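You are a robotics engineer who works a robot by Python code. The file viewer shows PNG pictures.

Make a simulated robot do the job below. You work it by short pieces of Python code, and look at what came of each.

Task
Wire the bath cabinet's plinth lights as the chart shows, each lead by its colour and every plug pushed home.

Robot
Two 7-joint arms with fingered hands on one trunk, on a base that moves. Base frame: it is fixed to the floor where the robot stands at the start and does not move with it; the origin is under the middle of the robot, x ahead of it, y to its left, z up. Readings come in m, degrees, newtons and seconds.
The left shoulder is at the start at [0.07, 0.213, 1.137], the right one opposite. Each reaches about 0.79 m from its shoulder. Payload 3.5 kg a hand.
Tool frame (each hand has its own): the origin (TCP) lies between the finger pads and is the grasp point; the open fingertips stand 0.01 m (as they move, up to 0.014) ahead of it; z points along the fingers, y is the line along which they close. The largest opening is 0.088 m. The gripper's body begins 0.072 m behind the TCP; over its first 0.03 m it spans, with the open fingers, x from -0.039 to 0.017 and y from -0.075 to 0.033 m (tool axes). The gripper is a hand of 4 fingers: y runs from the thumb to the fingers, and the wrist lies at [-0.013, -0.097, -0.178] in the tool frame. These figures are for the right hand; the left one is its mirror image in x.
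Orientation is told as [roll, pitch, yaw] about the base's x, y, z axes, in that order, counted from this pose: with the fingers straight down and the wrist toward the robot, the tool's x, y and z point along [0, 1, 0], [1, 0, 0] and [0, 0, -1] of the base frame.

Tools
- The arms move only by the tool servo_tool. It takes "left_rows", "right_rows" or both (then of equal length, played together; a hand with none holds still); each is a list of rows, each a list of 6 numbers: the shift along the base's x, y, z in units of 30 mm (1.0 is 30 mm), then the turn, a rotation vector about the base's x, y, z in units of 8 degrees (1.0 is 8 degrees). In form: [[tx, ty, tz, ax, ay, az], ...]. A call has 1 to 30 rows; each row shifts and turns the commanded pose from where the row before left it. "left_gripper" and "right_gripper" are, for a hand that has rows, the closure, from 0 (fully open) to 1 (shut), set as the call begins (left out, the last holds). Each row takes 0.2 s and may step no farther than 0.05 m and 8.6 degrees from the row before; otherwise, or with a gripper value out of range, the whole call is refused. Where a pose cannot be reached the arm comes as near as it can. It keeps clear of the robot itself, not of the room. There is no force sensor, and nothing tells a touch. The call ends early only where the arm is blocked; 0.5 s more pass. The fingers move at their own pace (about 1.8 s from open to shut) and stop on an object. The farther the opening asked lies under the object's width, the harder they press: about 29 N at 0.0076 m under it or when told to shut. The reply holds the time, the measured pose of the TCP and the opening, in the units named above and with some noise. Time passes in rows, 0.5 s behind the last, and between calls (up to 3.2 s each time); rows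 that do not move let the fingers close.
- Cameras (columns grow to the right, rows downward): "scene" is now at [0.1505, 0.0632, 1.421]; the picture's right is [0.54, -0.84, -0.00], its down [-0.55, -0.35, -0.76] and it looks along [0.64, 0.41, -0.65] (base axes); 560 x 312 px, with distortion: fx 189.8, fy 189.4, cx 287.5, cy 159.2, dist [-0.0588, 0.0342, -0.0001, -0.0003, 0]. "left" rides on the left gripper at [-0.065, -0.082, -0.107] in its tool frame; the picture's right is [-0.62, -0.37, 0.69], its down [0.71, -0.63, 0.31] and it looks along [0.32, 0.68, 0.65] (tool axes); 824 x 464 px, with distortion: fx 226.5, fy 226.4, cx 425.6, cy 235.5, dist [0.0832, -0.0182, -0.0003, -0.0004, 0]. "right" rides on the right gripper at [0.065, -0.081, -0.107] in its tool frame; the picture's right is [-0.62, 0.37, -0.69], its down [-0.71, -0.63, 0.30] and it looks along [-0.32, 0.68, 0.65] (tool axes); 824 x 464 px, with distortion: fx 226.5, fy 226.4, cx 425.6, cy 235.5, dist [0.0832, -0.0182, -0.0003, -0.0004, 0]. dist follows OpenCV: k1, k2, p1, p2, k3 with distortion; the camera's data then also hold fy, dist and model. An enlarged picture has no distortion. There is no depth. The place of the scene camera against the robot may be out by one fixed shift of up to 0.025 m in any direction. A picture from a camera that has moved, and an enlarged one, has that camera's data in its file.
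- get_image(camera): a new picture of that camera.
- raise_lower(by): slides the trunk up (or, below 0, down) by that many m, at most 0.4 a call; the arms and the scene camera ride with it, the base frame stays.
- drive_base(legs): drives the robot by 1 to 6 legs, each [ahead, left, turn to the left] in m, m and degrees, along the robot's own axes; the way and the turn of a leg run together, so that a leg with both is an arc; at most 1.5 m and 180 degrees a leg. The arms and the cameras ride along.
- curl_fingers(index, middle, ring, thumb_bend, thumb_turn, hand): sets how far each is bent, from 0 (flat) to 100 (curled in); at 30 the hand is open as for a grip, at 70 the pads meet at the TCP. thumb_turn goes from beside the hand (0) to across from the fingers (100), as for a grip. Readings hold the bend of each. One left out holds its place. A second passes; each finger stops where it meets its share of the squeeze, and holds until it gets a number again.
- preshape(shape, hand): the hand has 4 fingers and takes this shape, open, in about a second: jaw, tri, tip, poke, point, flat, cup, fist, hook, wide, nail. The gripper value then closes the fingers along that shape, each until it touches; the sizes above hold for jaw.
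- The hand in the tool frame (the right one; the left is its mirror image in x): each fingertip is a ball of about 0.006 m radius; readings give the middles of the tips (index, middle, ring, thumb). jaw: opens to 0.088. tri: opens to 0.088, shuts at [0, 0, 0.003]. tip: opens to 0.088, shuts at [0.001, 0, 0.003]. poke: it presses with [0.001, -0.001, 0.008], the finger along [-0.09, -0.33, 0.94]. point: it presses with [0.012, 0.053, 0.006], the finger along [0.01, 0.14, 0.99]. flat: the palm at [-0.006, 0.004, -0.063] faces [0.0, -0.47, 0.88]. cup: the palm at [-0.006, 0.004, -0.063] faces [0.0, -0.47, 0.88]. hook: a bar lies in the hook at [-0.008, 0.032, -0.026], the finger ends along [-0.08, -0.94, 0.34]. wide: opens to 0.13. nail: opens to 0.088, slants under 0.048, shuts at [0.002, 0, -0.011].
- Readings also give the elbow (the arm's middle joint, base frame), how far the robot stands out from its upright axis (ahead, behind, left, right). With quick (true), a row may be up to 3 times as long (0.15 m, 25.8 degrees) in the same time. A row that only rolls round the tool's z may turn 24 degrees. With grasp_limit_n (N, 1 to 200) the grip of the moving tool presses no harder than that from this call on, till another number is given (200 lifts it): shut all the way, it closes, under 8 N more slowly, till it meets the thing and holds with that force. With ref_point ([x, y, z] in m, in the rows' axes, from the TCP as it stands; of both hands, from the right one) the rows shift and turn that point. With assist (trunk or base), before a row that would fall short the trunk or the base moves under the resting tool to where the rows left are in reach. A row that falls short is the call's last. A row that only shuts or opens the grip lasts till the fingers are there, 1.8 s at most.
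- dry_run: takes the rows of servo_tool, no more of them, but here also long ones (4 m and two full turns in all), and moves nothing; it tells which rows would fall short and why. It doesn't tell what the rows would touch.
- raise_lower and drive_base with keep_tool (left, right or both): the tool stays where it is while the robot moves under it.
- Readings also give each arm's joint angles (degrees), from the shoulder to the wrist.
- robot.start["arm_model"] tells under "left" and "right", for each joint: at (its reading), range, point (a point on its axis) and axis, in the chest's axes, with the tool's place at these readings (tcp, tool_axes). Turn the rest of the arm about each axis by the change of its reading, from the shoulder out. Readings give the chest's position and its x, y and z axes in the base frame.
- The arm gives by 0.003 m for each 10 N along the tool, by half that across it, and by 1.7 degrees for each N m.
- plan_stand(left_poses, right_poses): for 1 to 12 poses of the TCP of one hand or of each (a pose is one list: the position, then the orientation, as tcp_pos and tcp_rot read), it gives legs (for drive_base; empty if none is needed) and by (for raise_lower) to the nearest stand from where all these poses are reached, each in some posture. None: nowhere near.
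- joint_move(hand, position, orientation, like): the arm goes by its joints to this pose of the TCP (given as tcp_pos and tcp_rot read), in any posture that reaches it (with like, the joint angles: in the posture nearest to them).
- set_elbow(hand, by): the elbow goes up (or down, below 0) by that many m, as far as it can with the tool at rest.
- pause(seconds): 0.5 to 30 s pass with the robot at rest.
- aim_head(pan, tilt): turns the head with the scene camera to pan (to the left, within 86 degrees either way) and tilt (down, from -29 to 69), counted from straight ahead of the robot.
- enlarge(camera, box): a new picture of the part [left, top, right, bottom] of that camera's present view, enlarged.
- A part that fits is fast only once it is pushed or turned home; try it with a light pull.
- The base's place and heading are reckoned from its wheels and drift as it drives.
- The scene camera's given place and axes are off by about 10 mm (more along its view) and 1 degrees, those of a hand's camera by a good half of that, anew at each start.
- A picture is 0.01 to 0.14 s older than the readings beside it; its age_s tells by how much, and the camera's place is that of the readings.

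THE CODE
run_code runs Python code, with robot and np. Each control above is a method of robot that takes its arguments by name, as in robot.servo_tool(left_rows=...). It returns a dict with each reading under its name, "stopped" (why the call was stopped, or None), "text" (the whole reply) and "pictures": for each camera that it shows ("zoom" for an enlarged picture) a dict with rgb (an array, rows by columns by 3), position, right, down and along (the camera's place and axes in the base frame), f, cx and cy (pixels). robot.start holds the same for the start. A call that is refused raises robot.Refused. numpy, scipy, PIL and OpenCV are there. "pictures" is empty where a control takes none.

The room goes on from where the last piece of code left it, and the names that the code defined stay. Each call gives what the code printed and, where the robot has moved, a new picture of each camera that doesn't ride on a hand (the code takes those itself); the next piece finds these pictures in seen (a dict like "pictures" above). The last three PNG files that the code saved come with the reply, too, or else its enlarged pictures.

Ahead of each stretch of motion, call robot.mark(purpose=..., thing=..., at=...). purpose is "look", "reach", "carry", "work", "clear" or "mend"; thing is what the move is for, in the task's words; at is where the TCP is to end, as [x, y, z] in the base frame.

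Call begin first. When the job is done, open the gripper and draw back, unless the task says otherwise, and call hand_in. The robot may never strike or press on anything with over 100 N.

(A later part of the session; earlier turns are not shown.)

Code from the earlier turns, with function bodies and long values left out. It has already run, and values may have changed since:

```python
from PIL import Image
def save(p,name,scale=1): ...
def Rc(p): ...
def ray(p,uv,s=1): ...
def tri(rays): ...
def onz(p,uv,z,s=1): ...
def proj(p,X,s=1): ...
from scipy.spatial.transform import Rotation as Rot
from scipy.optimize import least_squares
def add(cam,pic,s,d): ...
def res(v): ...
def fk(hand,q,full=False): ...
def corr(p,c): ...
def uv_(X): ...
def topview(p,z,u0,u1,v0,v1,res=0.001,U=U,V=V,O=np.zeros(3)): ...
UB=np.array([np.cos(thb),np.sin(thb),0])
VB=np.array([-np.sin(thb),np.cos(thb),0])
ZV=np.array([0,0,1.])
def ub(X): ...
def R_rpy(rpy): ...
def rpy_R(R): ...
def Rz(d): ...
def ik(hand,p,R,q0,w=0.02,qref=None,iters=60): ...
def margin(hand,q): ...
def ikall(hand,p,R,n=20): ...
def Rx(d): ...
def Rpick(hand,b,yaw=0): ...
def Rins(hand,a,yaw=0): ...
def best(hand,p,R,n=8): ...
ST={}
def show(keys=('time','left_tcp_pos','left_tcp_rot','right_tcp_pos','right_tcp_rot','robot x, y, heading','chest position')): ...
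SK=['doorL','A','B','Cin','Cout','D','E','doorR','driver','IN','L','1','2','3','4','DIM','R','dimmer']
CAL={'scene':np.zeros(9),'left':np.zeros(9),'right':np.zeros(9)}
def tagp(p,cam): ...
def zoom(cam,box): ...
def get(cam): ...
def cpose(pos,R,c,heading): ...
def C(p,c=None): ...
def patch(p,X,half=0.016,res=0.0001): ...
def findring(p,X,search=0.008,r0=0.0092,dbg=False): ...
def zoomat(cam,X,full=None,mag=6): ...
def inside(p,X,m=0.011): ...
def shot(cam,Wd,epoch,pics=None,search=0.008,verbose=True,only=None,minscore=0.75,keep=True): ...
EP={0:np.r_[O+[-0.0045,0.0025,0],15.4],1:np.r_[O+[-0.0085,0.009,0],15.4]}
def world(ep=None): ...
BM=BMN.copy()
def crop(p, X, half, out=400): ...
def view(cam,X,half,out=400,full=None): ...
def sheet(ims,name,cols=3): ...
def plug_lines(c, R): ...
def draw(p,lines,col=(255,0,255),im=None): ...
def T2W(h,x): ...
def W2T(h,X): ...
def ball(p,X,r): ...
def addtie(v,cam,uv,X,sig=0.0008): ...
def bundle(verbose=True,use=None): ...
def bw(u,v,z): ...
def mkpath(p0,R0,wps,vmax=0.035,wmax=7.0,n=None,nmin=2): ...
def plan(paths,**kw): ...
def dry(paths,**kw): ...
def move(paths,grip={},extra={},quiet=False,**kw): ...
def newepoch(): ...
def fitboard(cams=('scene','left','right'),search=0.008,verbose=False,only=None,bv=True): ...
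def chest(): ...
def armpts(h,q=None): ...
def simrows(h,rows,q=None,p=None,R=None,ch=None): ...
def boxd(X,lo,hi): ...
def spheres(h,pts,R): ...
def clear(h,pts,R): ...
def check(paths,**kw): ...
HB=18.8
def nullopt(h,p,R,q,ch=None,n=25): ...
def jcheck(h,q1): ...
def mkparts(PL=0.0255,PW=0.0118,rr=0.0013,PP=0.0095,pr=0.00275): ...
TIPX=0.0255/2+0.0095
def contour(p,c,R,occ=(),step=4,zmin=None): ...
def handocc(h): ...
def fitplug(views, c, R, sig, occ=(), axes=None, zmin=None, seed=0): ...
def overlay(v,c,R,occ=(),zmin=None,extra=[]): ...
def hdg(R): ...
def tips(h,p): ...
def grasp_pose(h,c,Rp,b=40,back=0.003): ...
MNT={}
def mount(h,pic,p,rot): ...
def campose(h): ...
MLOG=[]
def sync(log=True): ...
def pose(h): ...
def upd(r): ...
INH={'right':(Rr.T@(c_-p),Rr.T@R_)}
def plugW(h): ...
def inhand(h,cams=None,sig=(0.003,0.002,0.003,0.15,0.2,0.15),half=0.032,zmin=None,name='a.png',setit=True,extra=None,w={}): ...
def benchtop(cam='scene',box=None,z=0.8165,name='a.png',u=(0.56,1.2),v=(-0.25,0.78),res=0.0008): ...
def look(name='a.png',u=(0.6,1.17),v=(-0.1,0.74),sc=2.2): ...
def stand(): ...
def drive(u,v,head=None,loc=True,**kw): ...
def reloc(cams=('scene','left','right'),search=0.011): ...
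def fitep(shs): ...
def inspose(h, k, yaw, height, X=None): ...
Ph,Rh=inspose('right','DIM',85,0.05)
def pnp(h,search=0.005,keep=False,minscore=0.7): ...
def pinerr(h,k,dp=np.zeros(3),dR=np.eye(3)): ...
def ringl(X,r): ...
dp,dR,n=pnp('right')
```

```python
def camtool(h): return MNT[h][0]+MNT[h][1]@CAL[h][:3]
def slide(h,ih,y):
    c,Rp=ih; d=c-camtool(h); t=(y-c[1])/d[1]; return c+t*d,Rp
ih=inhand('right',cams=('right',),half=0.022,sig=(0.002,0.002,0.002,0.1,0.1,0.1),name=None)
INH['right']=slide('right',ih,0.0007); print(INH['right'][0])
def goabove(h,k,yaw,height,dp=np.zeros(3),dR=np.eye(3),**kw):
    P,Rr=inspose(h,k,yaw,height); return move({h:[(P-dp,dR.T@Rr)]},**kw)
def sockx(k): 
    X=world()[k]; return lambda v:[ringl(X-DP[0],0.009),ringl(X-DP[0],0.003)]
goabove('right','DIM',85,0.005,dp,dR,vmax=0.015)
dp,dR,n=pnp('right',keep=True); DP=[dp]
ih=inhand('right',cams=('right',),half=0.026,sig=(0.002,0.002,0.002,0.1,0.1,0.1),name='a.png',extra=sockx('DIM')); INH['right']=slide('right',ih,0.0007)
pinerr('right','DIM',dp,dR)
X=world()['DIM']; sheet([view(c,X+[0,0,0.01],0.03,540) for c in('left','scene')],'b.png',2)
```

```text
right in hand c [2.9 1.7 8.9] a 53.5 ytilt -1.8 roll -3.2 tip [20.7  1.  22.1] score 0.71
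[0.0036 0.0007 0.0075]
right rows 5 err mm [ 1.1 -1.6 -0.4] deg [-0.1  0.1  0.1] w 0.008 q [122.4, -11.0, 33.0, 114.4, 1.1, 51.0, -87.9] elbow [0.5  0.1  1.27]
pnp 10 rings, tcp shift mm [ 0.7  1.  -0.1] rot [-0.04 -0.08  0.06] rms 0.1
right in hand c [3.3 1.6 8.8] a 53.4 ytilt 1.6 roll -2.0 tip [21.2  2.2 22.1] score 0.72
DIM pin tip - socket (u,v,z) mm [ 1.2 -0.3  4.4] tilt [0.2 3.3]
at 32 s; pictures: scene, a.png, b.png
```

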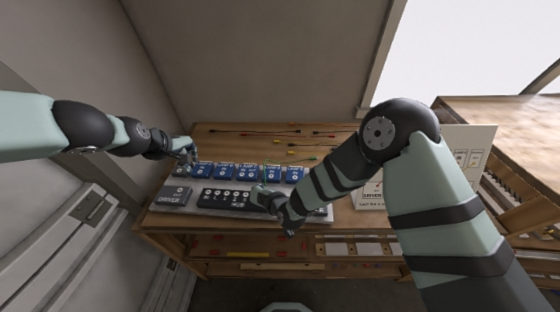

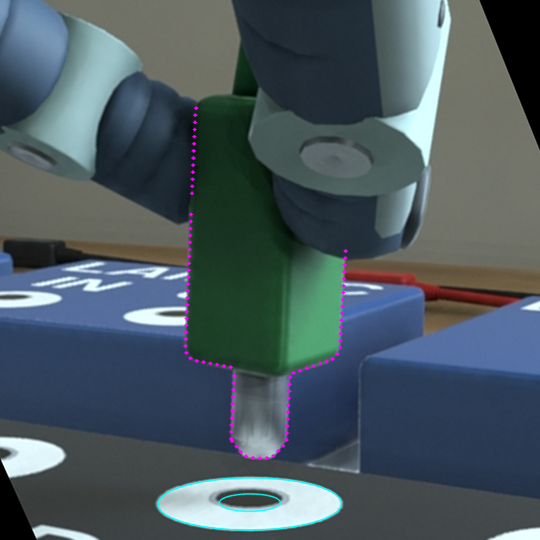

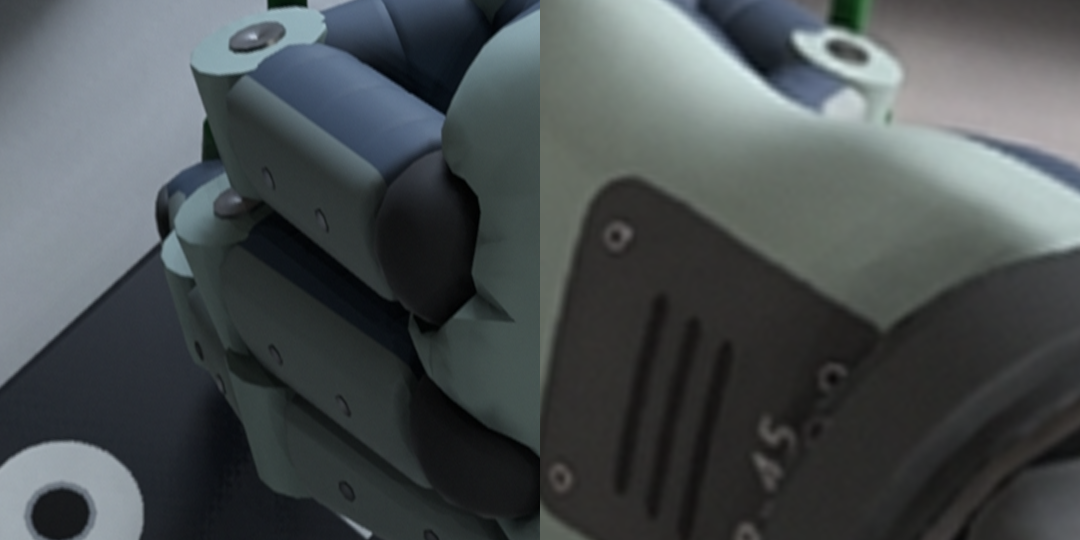

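```python
robot.mark(purpose='work',thing='green plug into HUB DIM',at=(world()['DIM']+[0,0,0.02]).tolist())
P1,R1_=inspose('right','DIM',85,0.002); P2,_r=inspose('right','DIM',85,-0.004)
move({'right':[(P1-dp,dR.T@R1_),(P2-dp,dR.T@R1_)]},vmax=0.003,wmax=2)
dp,dR,n=pnp('right',keep=True); DP=[dp]; ZK=world()['DIM'][2]
ih=inhand('right',cams=('right',),half=0.026,sig=(0.002,0.002,0.002,0.1,0.1,0.1),name='a.png',extra=sockx('DIM'),zmin=ZK+0.001); INH['right']=slide('right',ih,0.0007)
pinerr('right','DIM',dp,dR)
```

```text
right rows 6 err mm [-0.9  1.7  2.6] deg [ 0.2 -0.5 -0.2] w 0.0089 q [118.9, -9.2, 38.1, 113.0, 10.2, 50.3, -88.8] elbow [0.51 0.09 1.26]
pnp 3 rings, tcp shift mm [ 0.8  0.4 -1.6] rot [-0.01  0.03 -0.04] rms 0.1
right in hand c [2.9 1.3 8.6] a 51.1 ytilt 0.1 roll -3.4 tip [20.2  1.3 22.6] score 0.70
DIM pin tip - socket (u,v,z) mm [ 1.2  0.5 -2.4] tilt [ 2.6 -1.7]
at 34 s; pictures: scene, a.png
```

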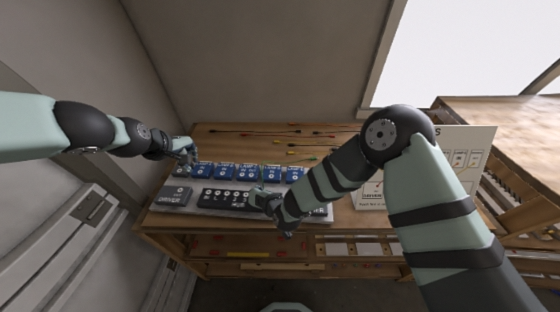

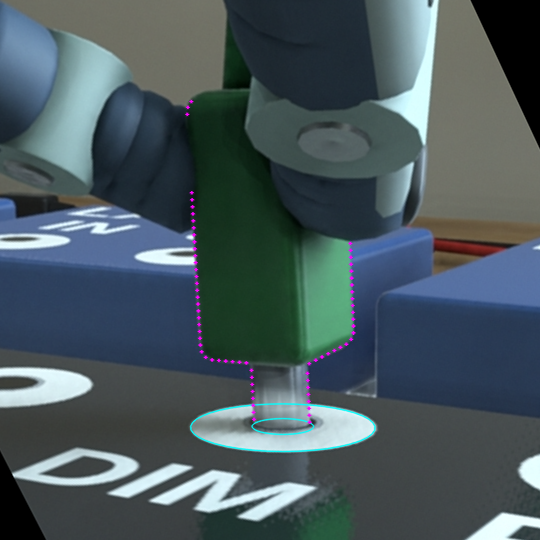

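```python
def rel(h,d,n=3,grip=None,hold=0,**kw):
    a={h+'_rows':[np.r_[np.array(d)/0.03/n,0,0,0].tolist()]*n+[[0]*6]*hold}
    if grip is not None: a[h+'_gripper']=grip
    return upd(robot.servo_tool(**a,**kw))
rel('right',0.0008*UB+0.0003*VB+[0,0,-0.009],4)
dp,dR,n=pnp('right',keep=False); DP=[dp]; print(ST['right_width'])
ih=inhand('right',cams=('right',),half=0.026,sig=(0.003,0.002,0.002,0.1,0.1,0.1),name='a.png',extra=sockx('DIM'),zmin=ZK+0.001); INH['right']=slide('right',ih,0.0007)
pinerr('right','DIM',dp,dR)
```

```text
pnp 10 rings, tcp shift mm [-0.3  0.5  0. ] rot [-0.1  -0.02 -0.03] rms 0.1
0.0077
right in hand c [1.5 0.3 6.3] a 50.2 ytilt -2.3 roll -6.3 tip [18.6 -0.6 20.5] score 0.67
DIM pin tip - socket (u,v,z) mm [ 2.7  1.3 -4. ] tilt [ 3.5 -3.9]
at 35 s; pictures: scene, a.png
```

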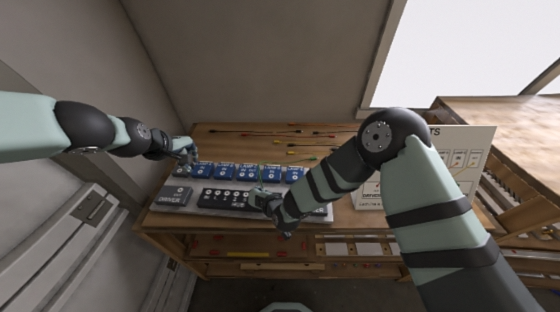

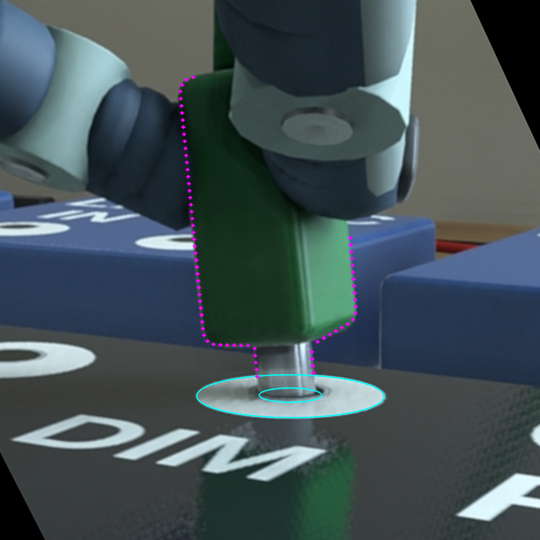

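```python
print(pose('right')[0]+dp-world()['DIM'],rpy_R(pose('right')[1]),rpy_R(dR.T@R1_),ST['right_fingertips'],ST['right_bend'])
def status(h,k,name='a.png',y=None):
    dp,dR,n=pnp(h,keep=False); DP[0]=dp
    ih=inhand(h,cams=(h,),half=0.026,sig=(0.003,0.002,0.002,0.1,0.1,0.1),name=name,extra=sockx(k),zmin=world()[k][2]+0.001)
    if y is not None: INH[h]=slide(h,ih,y)
    e=pinerr(h,k,dp,dR); print('   tcp-socket',(ub(pose(h)[0]+dp-world()[k])*1000).round(1),'w',ST[h+'_width']); return dp,dR,e
_=status('right','DIM',None)
rel('right',0.0012*UB-0.0015*VB+[0,0,-0.001],2)
_=status('right','DIM')
```

```text
[-0.0042  0.0013  0.0231] [-54.1154   1.154  103.4694] [-53.4497   1.5355 103.8291] [[0.0008, 0.0086, 0.0034], [-0.0067, -0.002, -0.0491], [-0.0206, -0.004, -0.0548], [-0.0013, -0.0087, 0.0026]] [68.0, 100.0, 100.0, 67.0, 100.0]
pnp 9 rings, tcp shift mm [-0.3  0.5  0. ] rot [-0.1  -0.01 -0.03] rms 0.1
right in hand c [1.  1.2 7.5] a 54.2 ytilt -5.1 roll -5.4 tip [19.  -0.8 20.5] score 0.73
DIM pin tip - socket (u,v,z) mm [ 1.8  0.8 -4.2] tilt [-0.7 -6.3]
   tcp-socket [-3.6  2.7 23.1] w 0.0077
pnp 9 rings, tcp shift mm [-1.   0.7 -0. ] rot [-0.11  0.04 -0.02] rms 0.1
right in hand c [0.7 2.2 8.1] a 54.0 ytilt -3.8 roll -3.2 tip [18.6  0.7 21.2] score 0.73
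DIM pin tip - socket (u,v,z) mm [ 3.1  1.4 -4.7] tilt [-0.3 -5. ]
   tcp-socket [-3.1  1.9 22.8] w 0.0078
at 36 s; pictures: scene, a.png
```

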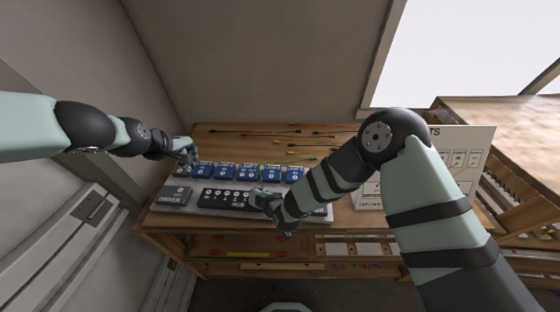

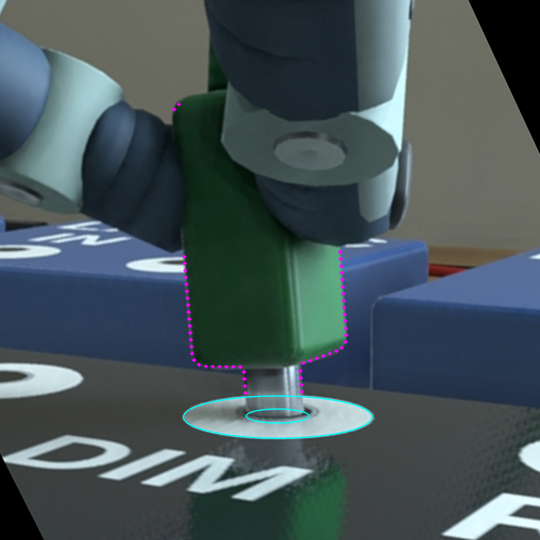

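```python
X=world()['DIM']-DP[0]
sheet([view('right',X+[0,0,0.002],0.011,800),view('left',X+[0,0,0.02],0.05,800)],'a.png',2)
```

```text
at 36 s; pictures: a.png
```

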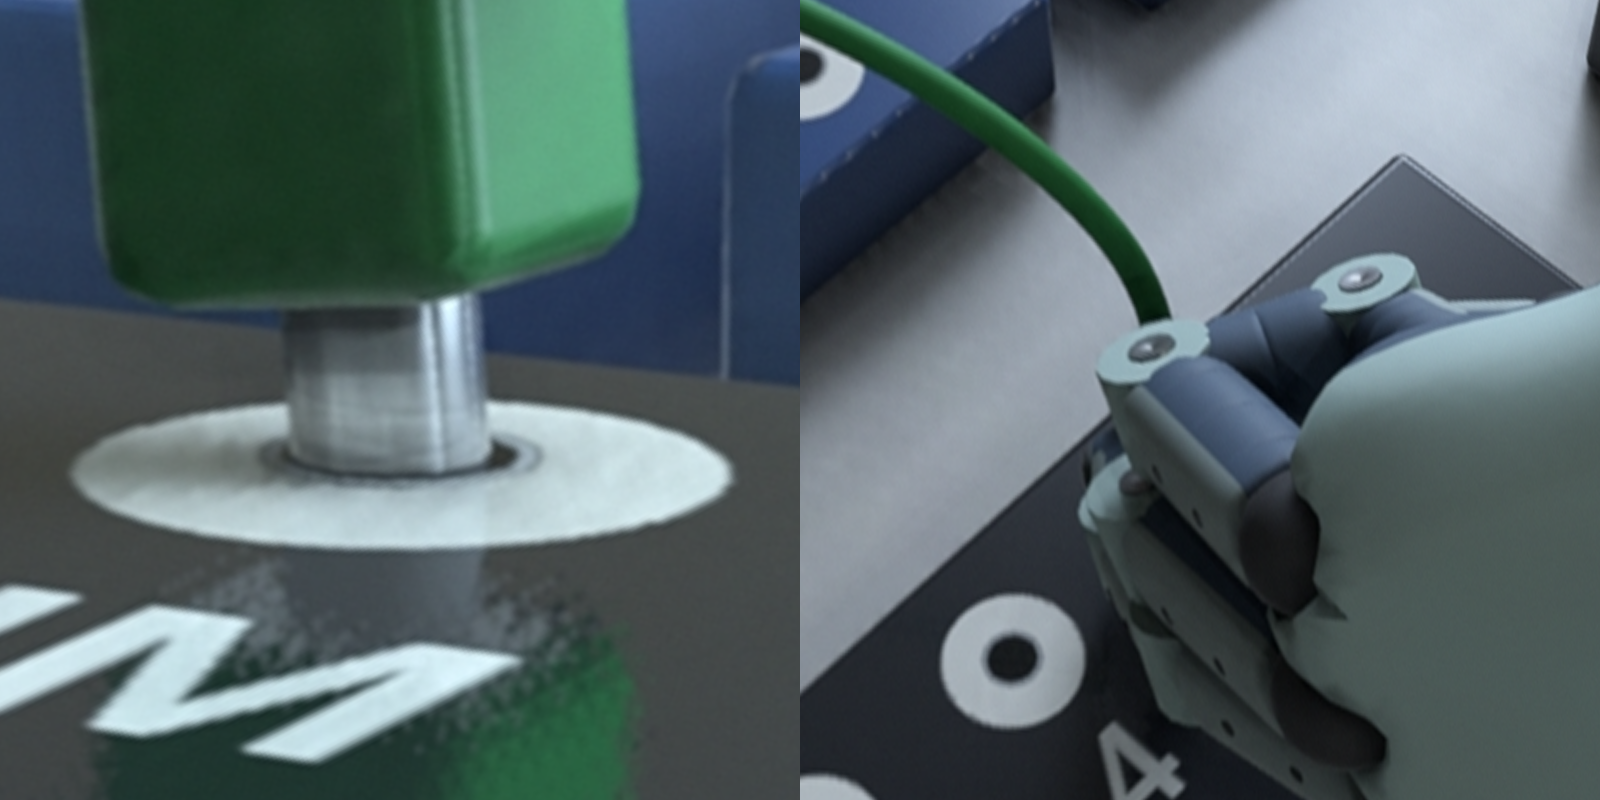

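```python
rel('right',0.0007*UB-0.0014*VB+[0,0,-0.003],3)
_=status('right','DIM')
```

```text
pnp 8 rings, tcp shift mm [ 0.5  0.8 -0.4] rot [-0.07 -0.02 -0.04] rms 0.2
right in hand c [-0.3  2.8  8.1] a 55.9 ytilt -3.8 roll -2.6 tip [18.1  1.4 20.6] score 0.71
DIM pin tip - socket (u,v,z) mm [ 3.8  1.7 -5.5] tilt [-2.1 -4.5]
   tcp-socket [-2.4  1.4 21.2] w 0.0076
at 37 s; pictures: scene, a.png
```

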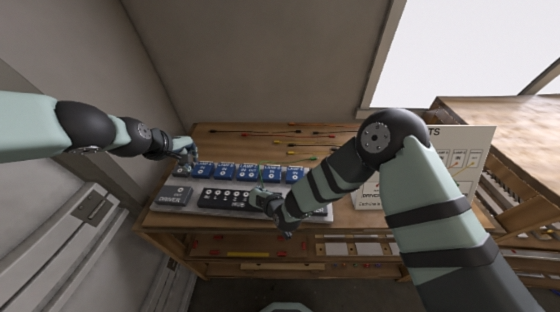

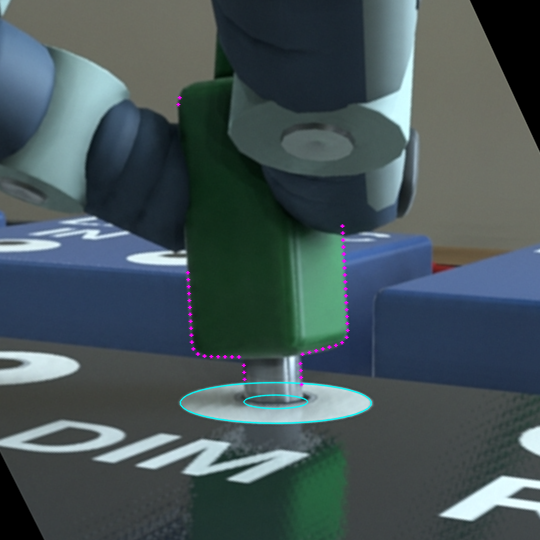

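```python
rel('right',-0.0036*UB-0.0018*VB+[0,0,0.0],3)
_=status('right','DIM')
```

```text
pnp 2 rings, tcp shift mm [ 0.4 -0.6 -1.1] rot [-0.02  0.03 -0.04] rms 0.0
right in hand c [-1.   2.5  6.2] a 51.0 ytilt -3.8 roll -7.6 tip [16.2  1.  20.2] score 0.69
DIM pin tip - socket (u,v,z) mm [ 1.7  0.6 -5.1] tilt [ 2.7 -4.9]
   tcp-socket [-5.2  0.7 19.9] w 0.0077
at 38 s; pictures: scene, a.png
```

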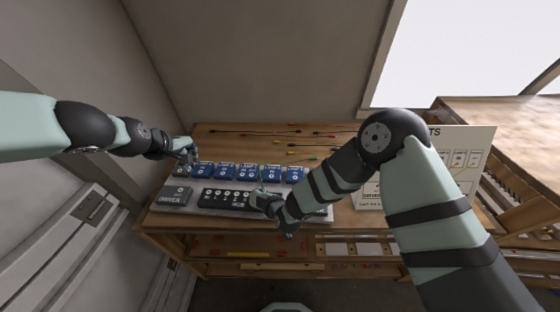

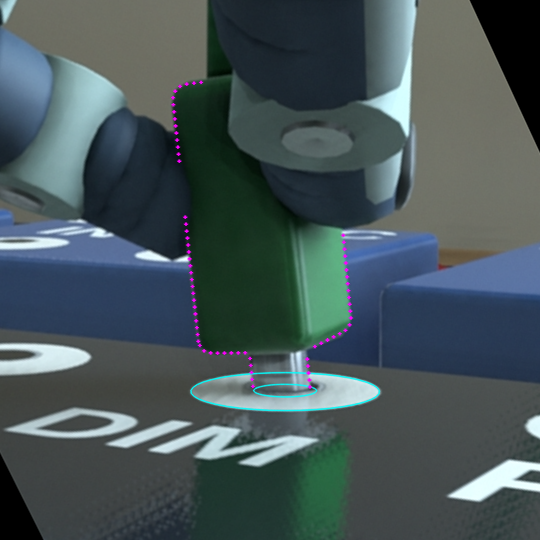

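```python
robot.mark(purpose='mend',thing='green plug cocked in HUB DIM',at=(world()['DIM']+[0,0,0.025]).tolist())
rel('right',0.0015*UB+0.0015*VB+[0,0,0.007],2)
_=status('right','DIM',name='b.png')
rel('right',[0,0,0],2,grip=0.80)
dp,dR,e=status('right','DIM')
print(ST['right_fingertips'])
```

```text
pnp 3 rings, tcp shift mm [-0.9 -0.4 -1.2] rot [0.04 0.07 0.04] rms 0.1
right in hand c [0.4 3.3 8. ] a 49.0 ytilt 1.1 roll -2.5 tip [17.2  3.7 22.6] score 0.71
DIM pin tip - socket (u,v,z) mm [ 4.2  2.1 -5.5] tilt [ 4.7 -0.6]
   tcp-socket [-4.1 -0.2 21.8] w 0.008
pnp 5 rings, tcp shift mm [ 0.3 -1.2 -0.9] rot [-0.11  0.    0.  ] rms 0.2
right in hand c [0.5 2.7 5.1] a 54.1 ytilt 2.6 roll -6.5 tip [18.5  3.7 18.2] score 0.68
DIM pin tip - socket (u,v,z) mm [ 1.1  0.5 -4.9] tilt [-0.2  1. ]
   tcp-socket [-2.9 -2.1 20.8] w 0.0172
[[0.0001, 0.0147, 0.0041], [-0.0071, -0.004, -0.0426], [-0.0209, -0.0059, -0.0509], [-0.0007, -0.0158, 0.0009]]
at 40 s; pictures: scene, b.png, a.png
```

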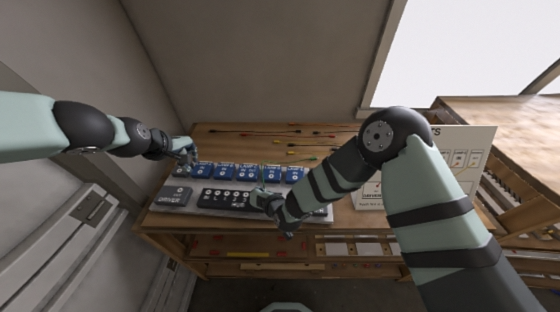

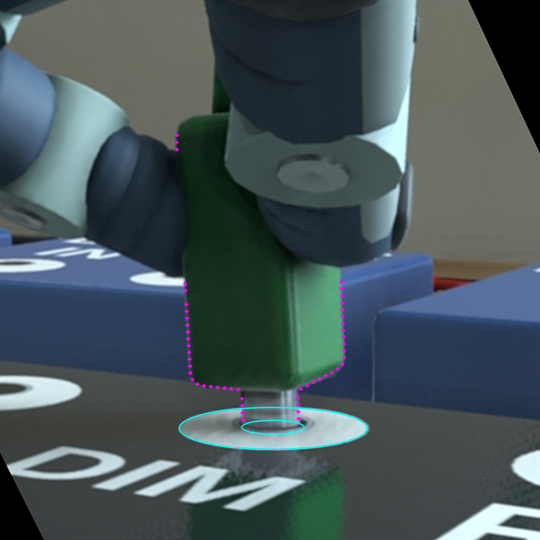

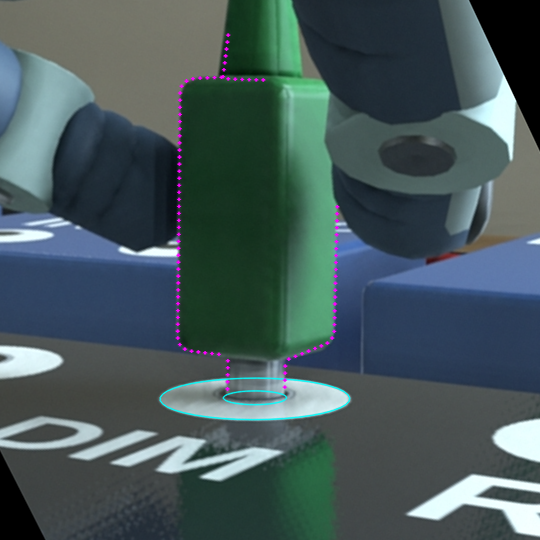

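```python
def vcorr(v,h,dp,dR):
    p,_=pose(h); q=dict(v); q['position']=p+dp+dR@(v['position']-p)
    for k in('right','down','along'): q[k]=dR@v[k]
    return q
X=world()['DIM']; c0,R0=plugW('right'); dp,dR,n=pnp('right')
VC=vcorr(view('right',X-dp+[0,0,0.016],0.02,900),'right',dp,dR)
yaw0=np.degrees(np.arctan2(R0[1,1],R0[0,1])); 
def Rup(yaw): y=Rz(yaw)[:,0]; return np.array([-ZV,y,np.cross(-ZV,y)]).T
occ=[(o+dp,r) for o,r in handocc('right')]
res=[]
for PL_ in(0.025,0.0255,0.026):
    for PW_,rr in((0.0115,0.0010),(0.0115,0.0015),(0.012,0.0015),(0.012,0.002),(0.0118,0.0013),(0.011,0.001)):
        PARTS=mkparts(PL_,PW_,rr)
        c2,R2,s_=fitplug([VC],X+[0,0,0.0176],Rup(yaw0),[0.0004,0.0004,0.0015,0.015,0.015,0.12],occ,zmin=X[2]+0.001)
        print(PL_,PW_,rr,round(s_,3),((c2-X)*1000).round(2),np.degrees(R2[:2,0]).round(1),round(np.degrees(np.arctan2(R2[1,1],R2[0,1]))-yaw0,1)); res.append((s_,PL_,PW_,rr,c2,R2))
b_=max(res,key=lambda x:x[0]); PARTS=mkparts(*b_[1:4]); Image.fromarray(overlay(VC,b_[4],b_[5],zmin=X[2])).save('a.png')
```

```text
pnp 5 rings, tcp shift mm [ 0.3 -1.2 -0.8] rot [-0.11  0.   -0.  ] rms 0.2
0.025 0.0115 0.001 0.587 [-0.02 -0.6  17.45] [-1.   0.5] -0.7
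0.025 0.0115 0.0015 0.592 [-0.23 -0.73 17.35] [-1.2 -0. ] -6.4
0.025 0.012 0.0015 0.601 [-0.06 -0.67 17.47] [-1.7 -0.1] 3.1
0.025 0.012 0.002 0.575 [-0.06 -0.58 17.25] [-1.5 -0.3] -1.3
0.025 0.0118 0.0013 0.587 [ 0.13 -0.46 17.38] [-1.4  0.2] 1.4
0.025 0.011 0.001 0.586 [-0.18 -0.63 17.37] [-0.7  0.2] -12.8
0.0255 0.0115 0.001 0.592 [ 0.41 -0.14 17.57] [-1.4 -0. ] -1.2
0.0255 0.0115 0.0015 0.607 [ 0.07 -0.44 17.43] [-1.3 -0.1] -6.7
0.0255 0.012 0.0015 0.612 [ 0.47 -0.11 17.39] [-1.8 -0.2] 2.4
0.0255 0.012 0.002 0.607 [-0.06 -0.6  17.48] [-1.4 -0.1] -1.2
0.0255 0.0118 0.0013 0.596 [ 0.44 -0.14 17.5 ] [-1.5 -0.1] 1.0
0.0255 0.011 0.001 0.596 [ 0.01 -0.39 17.57] [-1.1 -0.4] -13.5
0.026 0.0115 0.001 0.579 [ 0.72  0.19 17.56] [-0.2  1.3] -2.5
0.026 0.0115 0.0015 0.606 [ 0.74  0.3  17.37] [-0.9  0.2] -8.8
0.026 0.012 0.0015 0.578 [ 0.65  0.07 17.38] [-1.   0.6] 2.2
0.026 0.012 0.002 0.62 [ 0.68  0.16 17.34] [-1.1  0.2] -2.9
0.026 0.0118 0.0013 0.58 [ 0.8   0.26 17.44] [-1.1  0.3] 0.2
0.026 0.011 0.001 0.589 [ 0.49  0.12 17.46] [-0.7  0.1] -15.8
at 40 s; pictures: a.png
```

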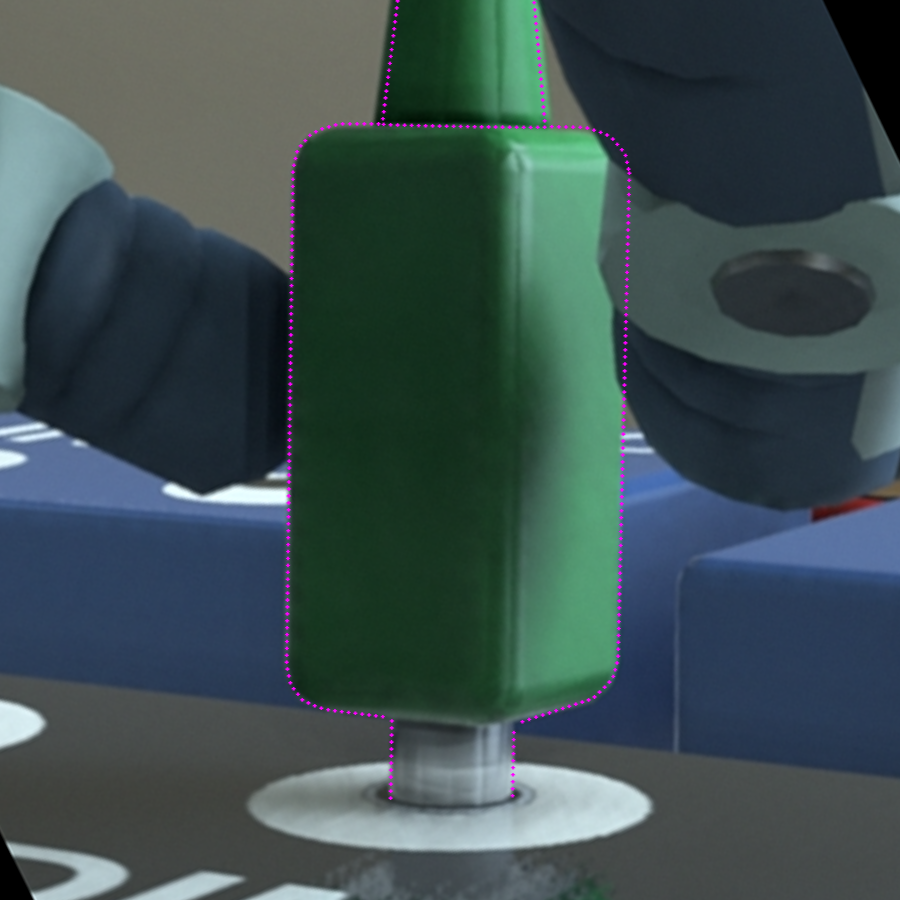

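```python
PARTS=mkparts(0.0256,0.012,0.0017); PARTS[2][:36,1:]*=0.0038/0.0036; TIPX=0.0128+0.0095
def fitseat(h,k,gap0,name='a.png',quiet=False):
    # plug with its pin through the hole: free are height, two tilts, roll
    global PARTS
    X=world()[k]; dp,dR,n=pnp(h); v=vcorr(view(h,X-dp+[0,0,0.014],0.022,540),h,dp,dR); occ=[(o+dp,r) for o,r in handocc(h)]
    yaw0=np.degrees(np.arctan2(pose(h)[1][1,1],pose(h)[1][0,1])); P0_=PARTS; off=0.0128+gap0+0.001
    PARTS=[M-[off,0,0] for M in P0_]
    try:
        c,Rp,s_=fitplug([v],X-[0,0,0.001],Rup(yaw0),[0.0002,0.0002,0.003,0.1,0.1,0.15],occ,zmin=X[2]+0.0008)
        im=overlay(v,c,Rp,occ,X[2]+0.0008,extra=[ringl(X,0.009)])
    finally: PARTS=P0_
    if name: Image.fromarray(im).save(name)
    body=c-off*Rp[:,0]; gap=body[2]-0.0128-X[2]; o=body-X; o[2]=0; p=pose(h)[0]+dp
    INH[h]=((dR@pose(h)[1]).T@(body-p),(dR@pose(h)[1]).T@Rp)
    print('%s gap %.1f mm  body off (u,v)'%(k,gap*1000),(ub(o)[:2]*1000).round(1),'lean',np.degrees(ub(-Rp[:,0])[:2]).round(1),'tcp',(ub(p-X)*1000).round(1),'inh',(INH[h][0]*1000).round(1),'score %.2f'%s_)
    return dict(gap=gap,off=o,lean=-Rp[:,0]*[1,1,0],tcp=p,im=im,dR=dR)
f=fitseat('right','DIM',0.0046)
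robot.mark(purpose='work',thing='green plug home in HUB DIM',at=(world()['DIM']+[0,0,0.02]).tolist())
Rr=pose('right')[1]; d=Rr@(INH['right'][0]-np.array([0.0025,0.0,0.0075])); print(ub(d)*1000)
rel('right',d,1,grip=1.0,hold=2)
ims=[]; f=fitseat('right','DIM',0.0046); ims.append(f['im'])
for i in range(2):
    rel('right',-f['lean']*0.022+[0,0,-0.0025],1); f=fitseat('right','DIM',f['gap']); ims.append(f['im'])
sheet(ims,'a.png')
```

```text
pnp 5 rings, tcp shift mm [ 0.3 -1.2 -0.9] rot [-0.11  0.01  0.  ] rms 0.2
DIM gap 4.5 mm  body off (u,v) [ 0.8 -0.1] lean [ 2. -0.] tcp [-2.9 -2.1 20.8] inh [0.7 2.5 4.8] score 0.69
[-0.834   2.6645  2.9561]
pnp 10 rings, tcp shift mm [ 0.5  0.  -0.2] rot [-0.07  0.03 -0.05] rms 0.2
DIM gap 4.5 mm  body off (u,v) [ 0.7 -0.2] lean [ 2.  -0.5] tcp [-4.3  0.7 23.7] inh [ 2.2 -0.2  7.9] score 0.66
pnp 6 rings, tcp shift mm [ 0.1 -1.3 -0.6] rot [-0.11 -0.05  0.01] rms 0.1
DIM gap 4.5 mm  body off (u,v) [0.3 0.7] lean [0.8 1.6] tcp [-5.1  1.  23. ] inh [1.4 0.3 7.7] score 0.65
pnp 6 rings, tcp shift mm [ 0.2 -0.4 -0.4] rot [-0.21 -0.04 -0.01] rms 0.1
DIM gap 4.6 mm  body off (u,v) [0.1 0.9] lean [0.7 2.6] tcp [-5.1  1.4 22.5] inh [1.1 0.2 7.2] score 0.64
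at 42 s; pictures: scene, a.png
```

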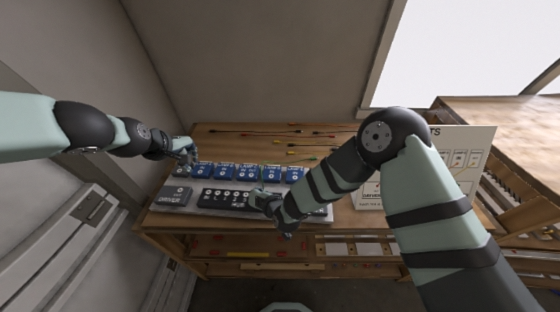

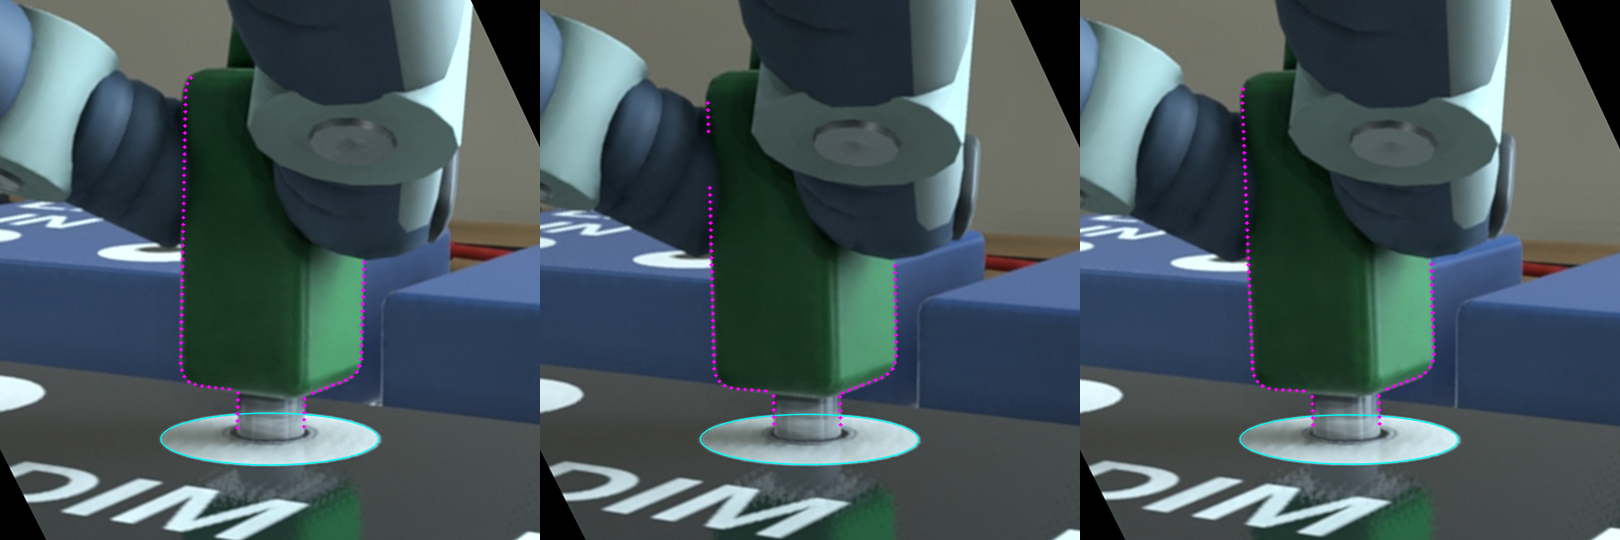

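```python
ims=[]
for i in range(3):
    rel('right',-f['lean']*0.035-0.0006*VB+[0,0,-0.0025],1); f=fitseat('right','DIM',f['gap']); ims.append(f['im'])
    if f['gap']<0.001: break
sheet(ims,'a.png')
```

```text
pnp 8 rings, tcp shift mm [ 0.9 -0.2 -0.4] rot [-0.03  0.01 -0.01] rms 0.1
DIM gap 4.1 mm  body off (u,v) [-0.7  1.2] lean [-2.2  3.2] tcp [-6.7 -0.  20.9] inh [-0.2  1.9  7.1] score 0.66
pnp 7 rings, tcp shift mm [ 1.   0.5 -0.7] rot [ 0.01 -0.01  0.01] rms 0.1
DIM gap -1.5 mm  body off (u,v) [1.7 0.3] lean [5.1 0.5] tcp [-4.9 -1.5 17.9] inh [1.6 2.6 9. ] score 0.69
at 43 s; pictures: scene, a.png
```

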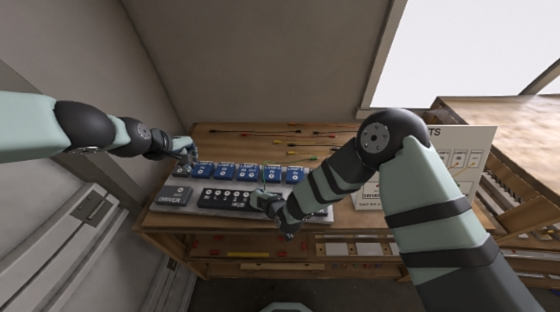

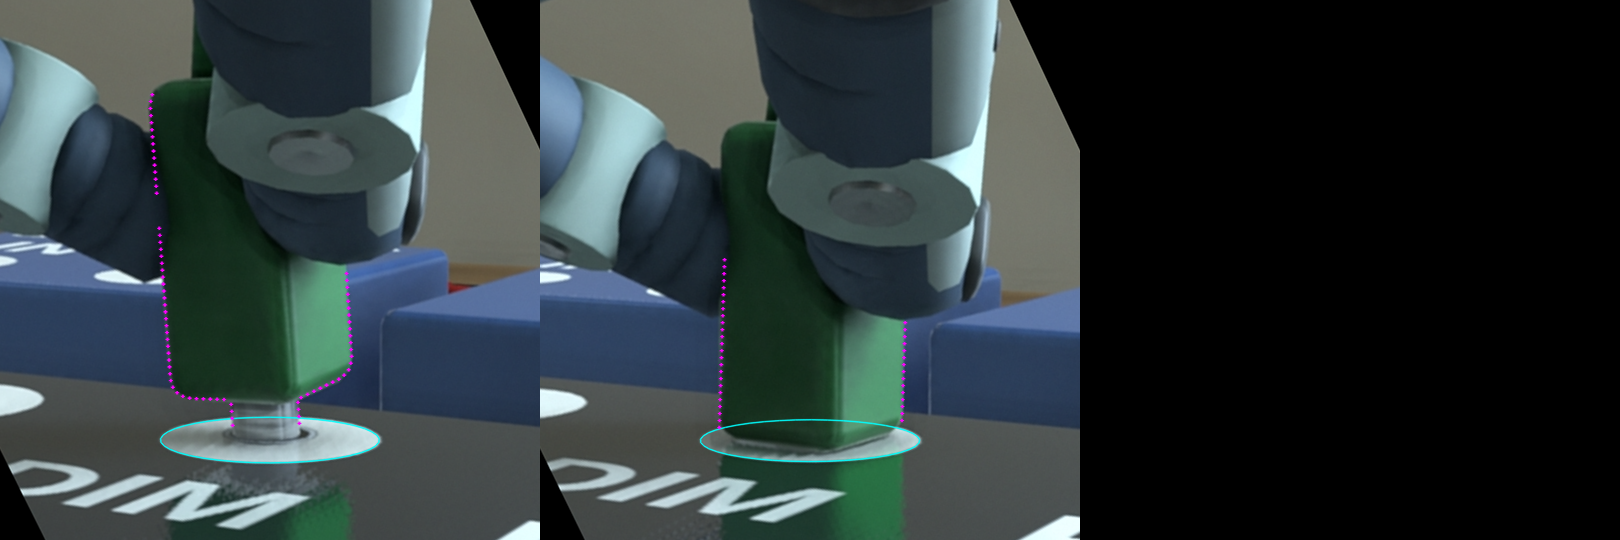

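```python
rel('right',0.003*VB+[0,0,0.0055],2); f=fitseat('right','DIM',0.0); ims=[f['im']]
robot.mark(purpose='clear',thing='green plug in HUB DIM',at=(world()['DIM']+[-0.05,-0.05,0.1]).tolist())
rel('right',[0,0,0],2,grip=0.74); f=fitseat('right','DIM',0.0); ims.append(f['im'])
sheet(ims,'a.png',2); LK=look('b.png')
```

```text
pnp 7 rings, tcp shift mm [-0.6  0.7 -0.3] rot [ 0.04 -0.03  0.05] rms 0.1
DIM gap 0.2 mm  body off (u,v) [ 1.  -0.1] lean [ 3.2 -0.1] tcp [-4.8 -1.3 19. ] inh [1.5 2.  8.1] score 0.65
pnp 3 rings, tcp shift mm [ 0.8  1.3 -1.1] rot [-0.03  0.02 -0.03] rms 0.1
DIM gap 0.4 mm  body off (u,v) [ 0.1 -0.2] lean [0.2 0.1] tcp [-5.  -2.  18.7] inh [1.4 2.4 7.2] score 0.75
at 46 s; pictures: scene, a.png, b.png
```

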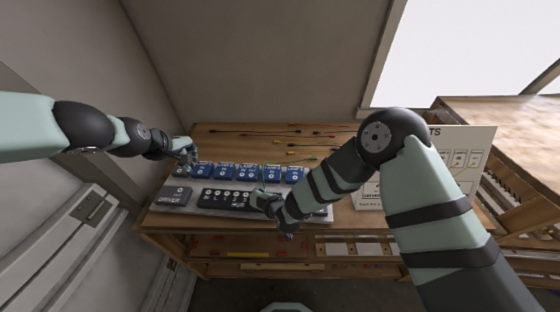

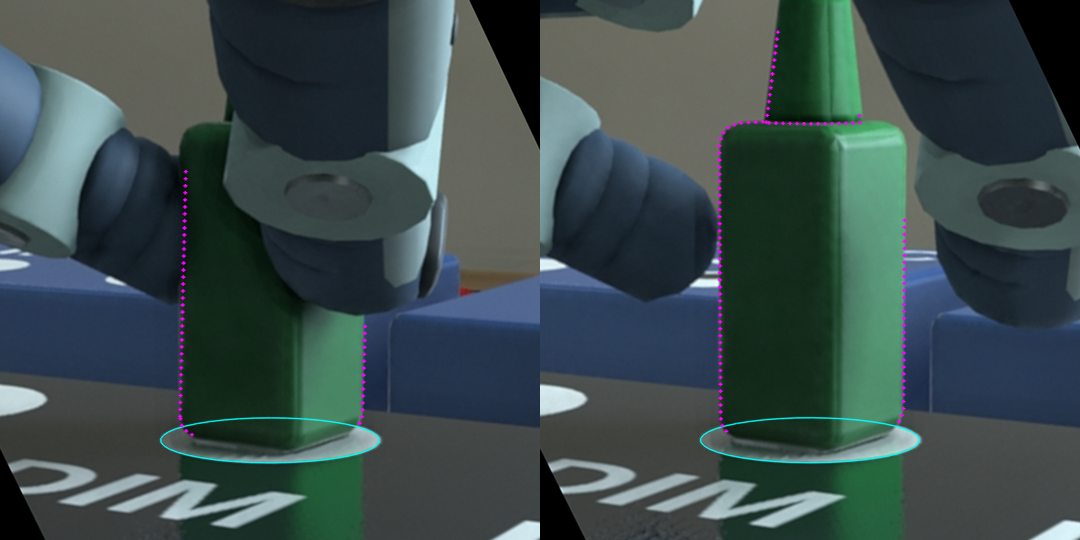

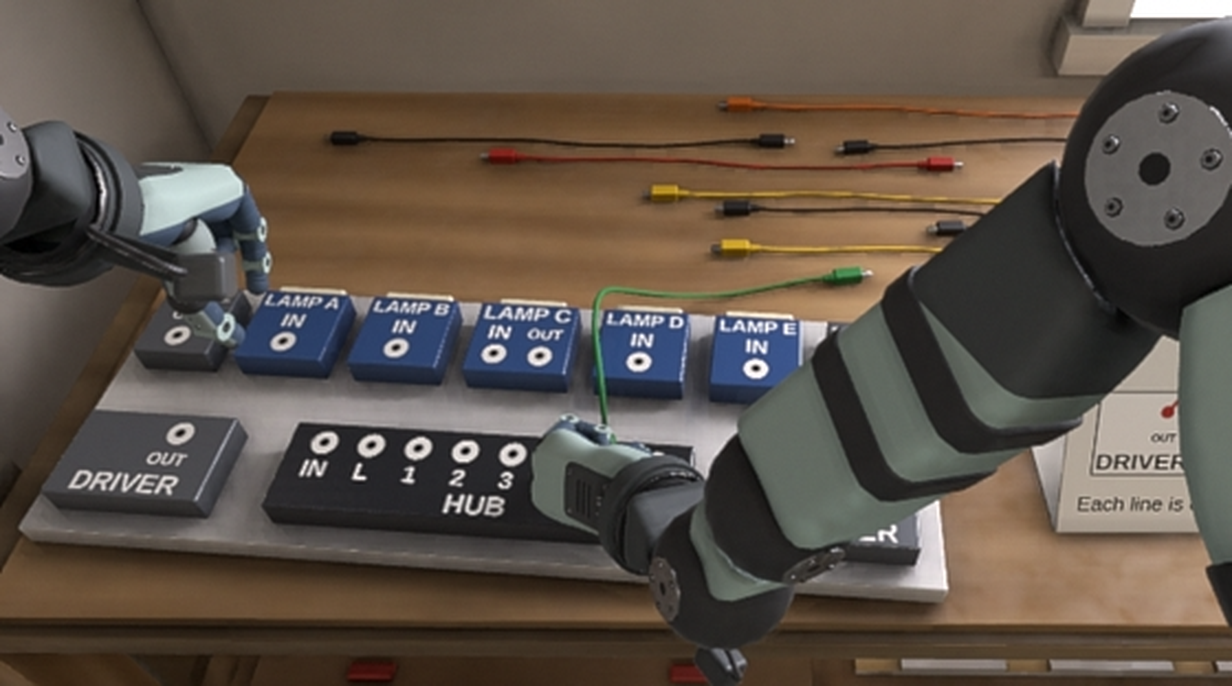

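```python
ZP=0.8170
def locate(X,hd,cams=('scene','left','right'),sig=(0.006,0.006,0.0,0,0,0.3),name='a.png',half=0.035,occ=(),w={},Rinit=None):
    X=np.r_[X[:2],ZP] if sig[2]==0 else np.array(X); vs=[(k,view(k,X,half,540)) for k in cams]; vs=[(k,v) for k,v in vs if v is not None]
    for k,v in vs: v['w']=w.get(k,1.0)
    R0=Rz(hd) if Rinit is None else Rinit
    c,Rp,s_=fitplug([v for k,v in vs if v['w']>0],X,R0,sig,occ,axes=Rz(hd))
    print('plug',ub(c),'heading vs bench %.1f'%((hdg(Rp)-HB+180)%360-180),'pitch %.1f roll %.1f'%(np.degrees(np.arcsin(Rp[2,0])),np.degrees(np.arcsin(Rp[2,1]))),'score %.2f'%s_,[k for k,v in vs])
    if name: sheet([overlay(v,c,Rp,occ) for k,v in vs],name,len(vs))
    return c,Rp
def click(LK,body,tipuv):
    a=onz(LK,body,ZP,LK['sc']); b=onz(LK,tipuv,ZP,LK['sc']); return a,np.degrees(np.arctan2(*(b-a)[[1,0]]))
X,hd=click(LK,(846,275),(872,272))
c_,R_=locate(X,hd,('scene','left'))
def retreat(h,back=0.035,up=0.02):
    p,Rr=pose(h); z=Rr[:,2]*[1,1,0]; z/=np.linalg.norm(z); return (p-back*z+up*ZV,Rr,1.5)
Pq,Rq=grasp_pose('left',c_,R_)
RW=(bw(0.70,-0.10,1.17),Rpick('right',0,HB+15))
rt=retreat('right')
_=check({'right':[rt,(bw(0.60,0.15,1.03),Rins('right',30,HB+60)),RW]})
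_=check({'left':[(Pq+[0,0,0.08],Rq),(Pq,Rq)]})
```

```text
plug [0.8958 0.1372 0.817 ] heading vs bench -80.6 pitch 0.0 roll 0.0 score 0.47 ['scene', 'left']
right n 21 maxerr 0.0001 minmargin 3 end q [159.  48.  38.  86.  60. -30. -66.] elbow [ 0.35 -0.18  1.33] {'wall': 0.451, 'back': 0.452, 'chart': 0.123, 'board': 0.034}
arm-arm 0.159 | every row is in reach
left n 20 maxerr 0.0087 minmargin 4 end q [ 76. -19.  17.  11.   0. -15.  27.] elbow [0.51 0.35 1.04] {'wall': 0.16, 'back': 0.266, 'chart': 0.115, 'board': -0.007}
arm-arm -0.017 | left hand would fall short: row 19, 20 (row 19: the arm is stretched; short by 0.013 m and 0.0 degrees; the last pose is in reach with the trunk moved by -0.05 m; with assist the robot looks for a place from which the rows are in reach)
at 46 s; pictures: scene, a.png
```

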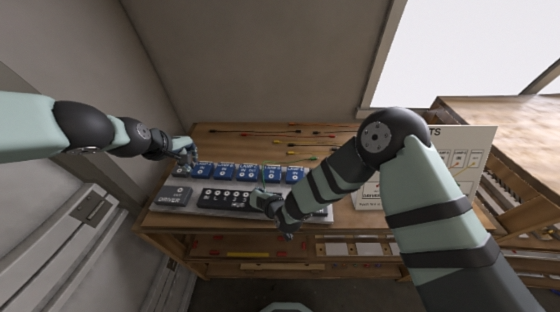

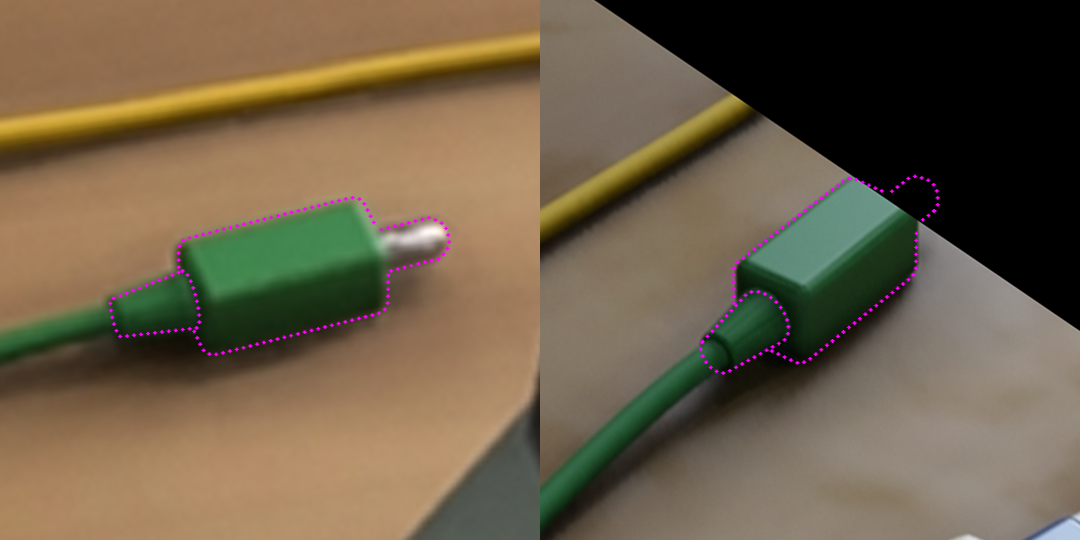

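```python
INH['left']=(np.array([-0.003,0.0003,0.008]),Rpick('left',39,0).T@Rz(-90))
def chest_at(u,v,head=HB,zc=None): return np.r_[bw(u,v,0)[:2]+Rz(head)[:2,:2]@[0.002,0.002],chest()[0][2] if zc is None else zc],Rz(head)
def simat(h,st,wps,q=None,full=False):
    ch=chest_at(*st); q=np.array(ST[h+'_joint angles'] if q is None else q,float); P,R=fk(h,q); P=ch[1]@P+ch[0]; R=ch[1]@R; out=[]
    for w in wps:
        s_=simrows(h,mkpath(P,R,[w],vmax=0.06*0.8,wmax=8.4),q,P,R,ch); q=s_[-1][0]; P,R=w[0],w[1]
        cl=[clear(h,x[2],x[3]) for x in s_[::2]+s_[-1:]]
        out.append(dict(err=max(x[1] for x in s_),m=margin(h,q),q=q,elbow=ub(s_[-1][2][3]),**{k:min(c[k] for c in cl) for k in cl[0]}))
    return out
def fmt(o): return ' | '.join(('FAIL%.0f'%(x['err']*1000) if x['err']>0.002 else 'm%2.0f'%x['m'])+' q4=%3.0f w%.2f c%.2f b%.2f ez%.2f'%(x['q'][3],x['wall'],x['chart'],x['board'],x['elbow'][2]) for x in o)
for st in((0.21,0.17),(0.24,0.17),(0.21,0.10),(0.24,0.10)):
    for yaw in(70,90):
        o=simat('left',st,[(Pq+[0,0,0.08],Rq),(Pq,Rq),(Pq+[0,0,0.12],Rq),inspose('left','dimmer',yaw,0.05),inspose('left','dimmer',yaw,-0.015)]); print(st,yaw,fmt([o[1],o[3],o[4]]))
```

```text
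(0.21, 0.17) 70 m25 q4= 55 w0.37 c0.12 b-0.01 ez1.12 | m 1 q4=134 w0.36 c0.11 b0.09 ez1.34 | m 1 q4=128 w0.37 c0.13 b0.03 ez1.28
(0.21, 0.17) 90 m25 q4= 55 w0.37 c0.12 b-0.01 ez1.12 | m10 q4=134 w0.36 c0.12 b0.09 ez1.33 | m16 q4=128 w0.37 c0.14 b0.03 ez1.26
(0.24, 0.17) 70 m28 q4= 67 w0.36 c0.12 b-0.01 ez1.15 | m 1 q4=139 w0.35 c0.11 b0.09 ez1.34 | m 1 q4=132 w0.37 c0.13 b0.03 ez1.25
(0.24, 0.17) 90 m28 q4= 67 w0.36 c0.12 b-0.01 ez1.15 | m 4 q4=140 w0.35 c0.12 b0.09 ez1.33 | m11 q4=133 w0.36 c0.14 b0.03 ez1.24
(0.21, 0.1) 70 m35 q4= 61 w0.39 c0.12 b-0.01 ez1.13 | m 4 q4=140 w0.38 c0.11 b0.09 ez1.35 | m10 q4=134 w0.44 c0.13 b0.03 ez1.27
(0.21, 0.1) 90 m35 q4= 61 w0.39 c0.12 b-0.01 ez1.13 | m 7 q4=137 w0.36 c0.12 b0.09 ez1.31 | m13 q4=131 w0.35 c0.14 b0.03 ez1.24
(0.24, 0.1) 70 m38 q4= 72 w0.37 c0.12 b-0.01 ez1.15 | FAIL14 q4=143 w0.37 c0.11 b0.09 ez1.34 | FAIL10 q4=139 w0.44 c0.13 b0.03 ez1.26
(0.24, 0.1) 90 m38 q4= 72 w0.37 c0.12 b-0.01 ez1.15 | FAIL3 q4=143 w0.34 c0.12 b0.09 ez1.31 | m 7 q4=137 w0.32 c0.14 b0.03 ez1.22
at 46 s; pictures: none, as the robot has not moved
```

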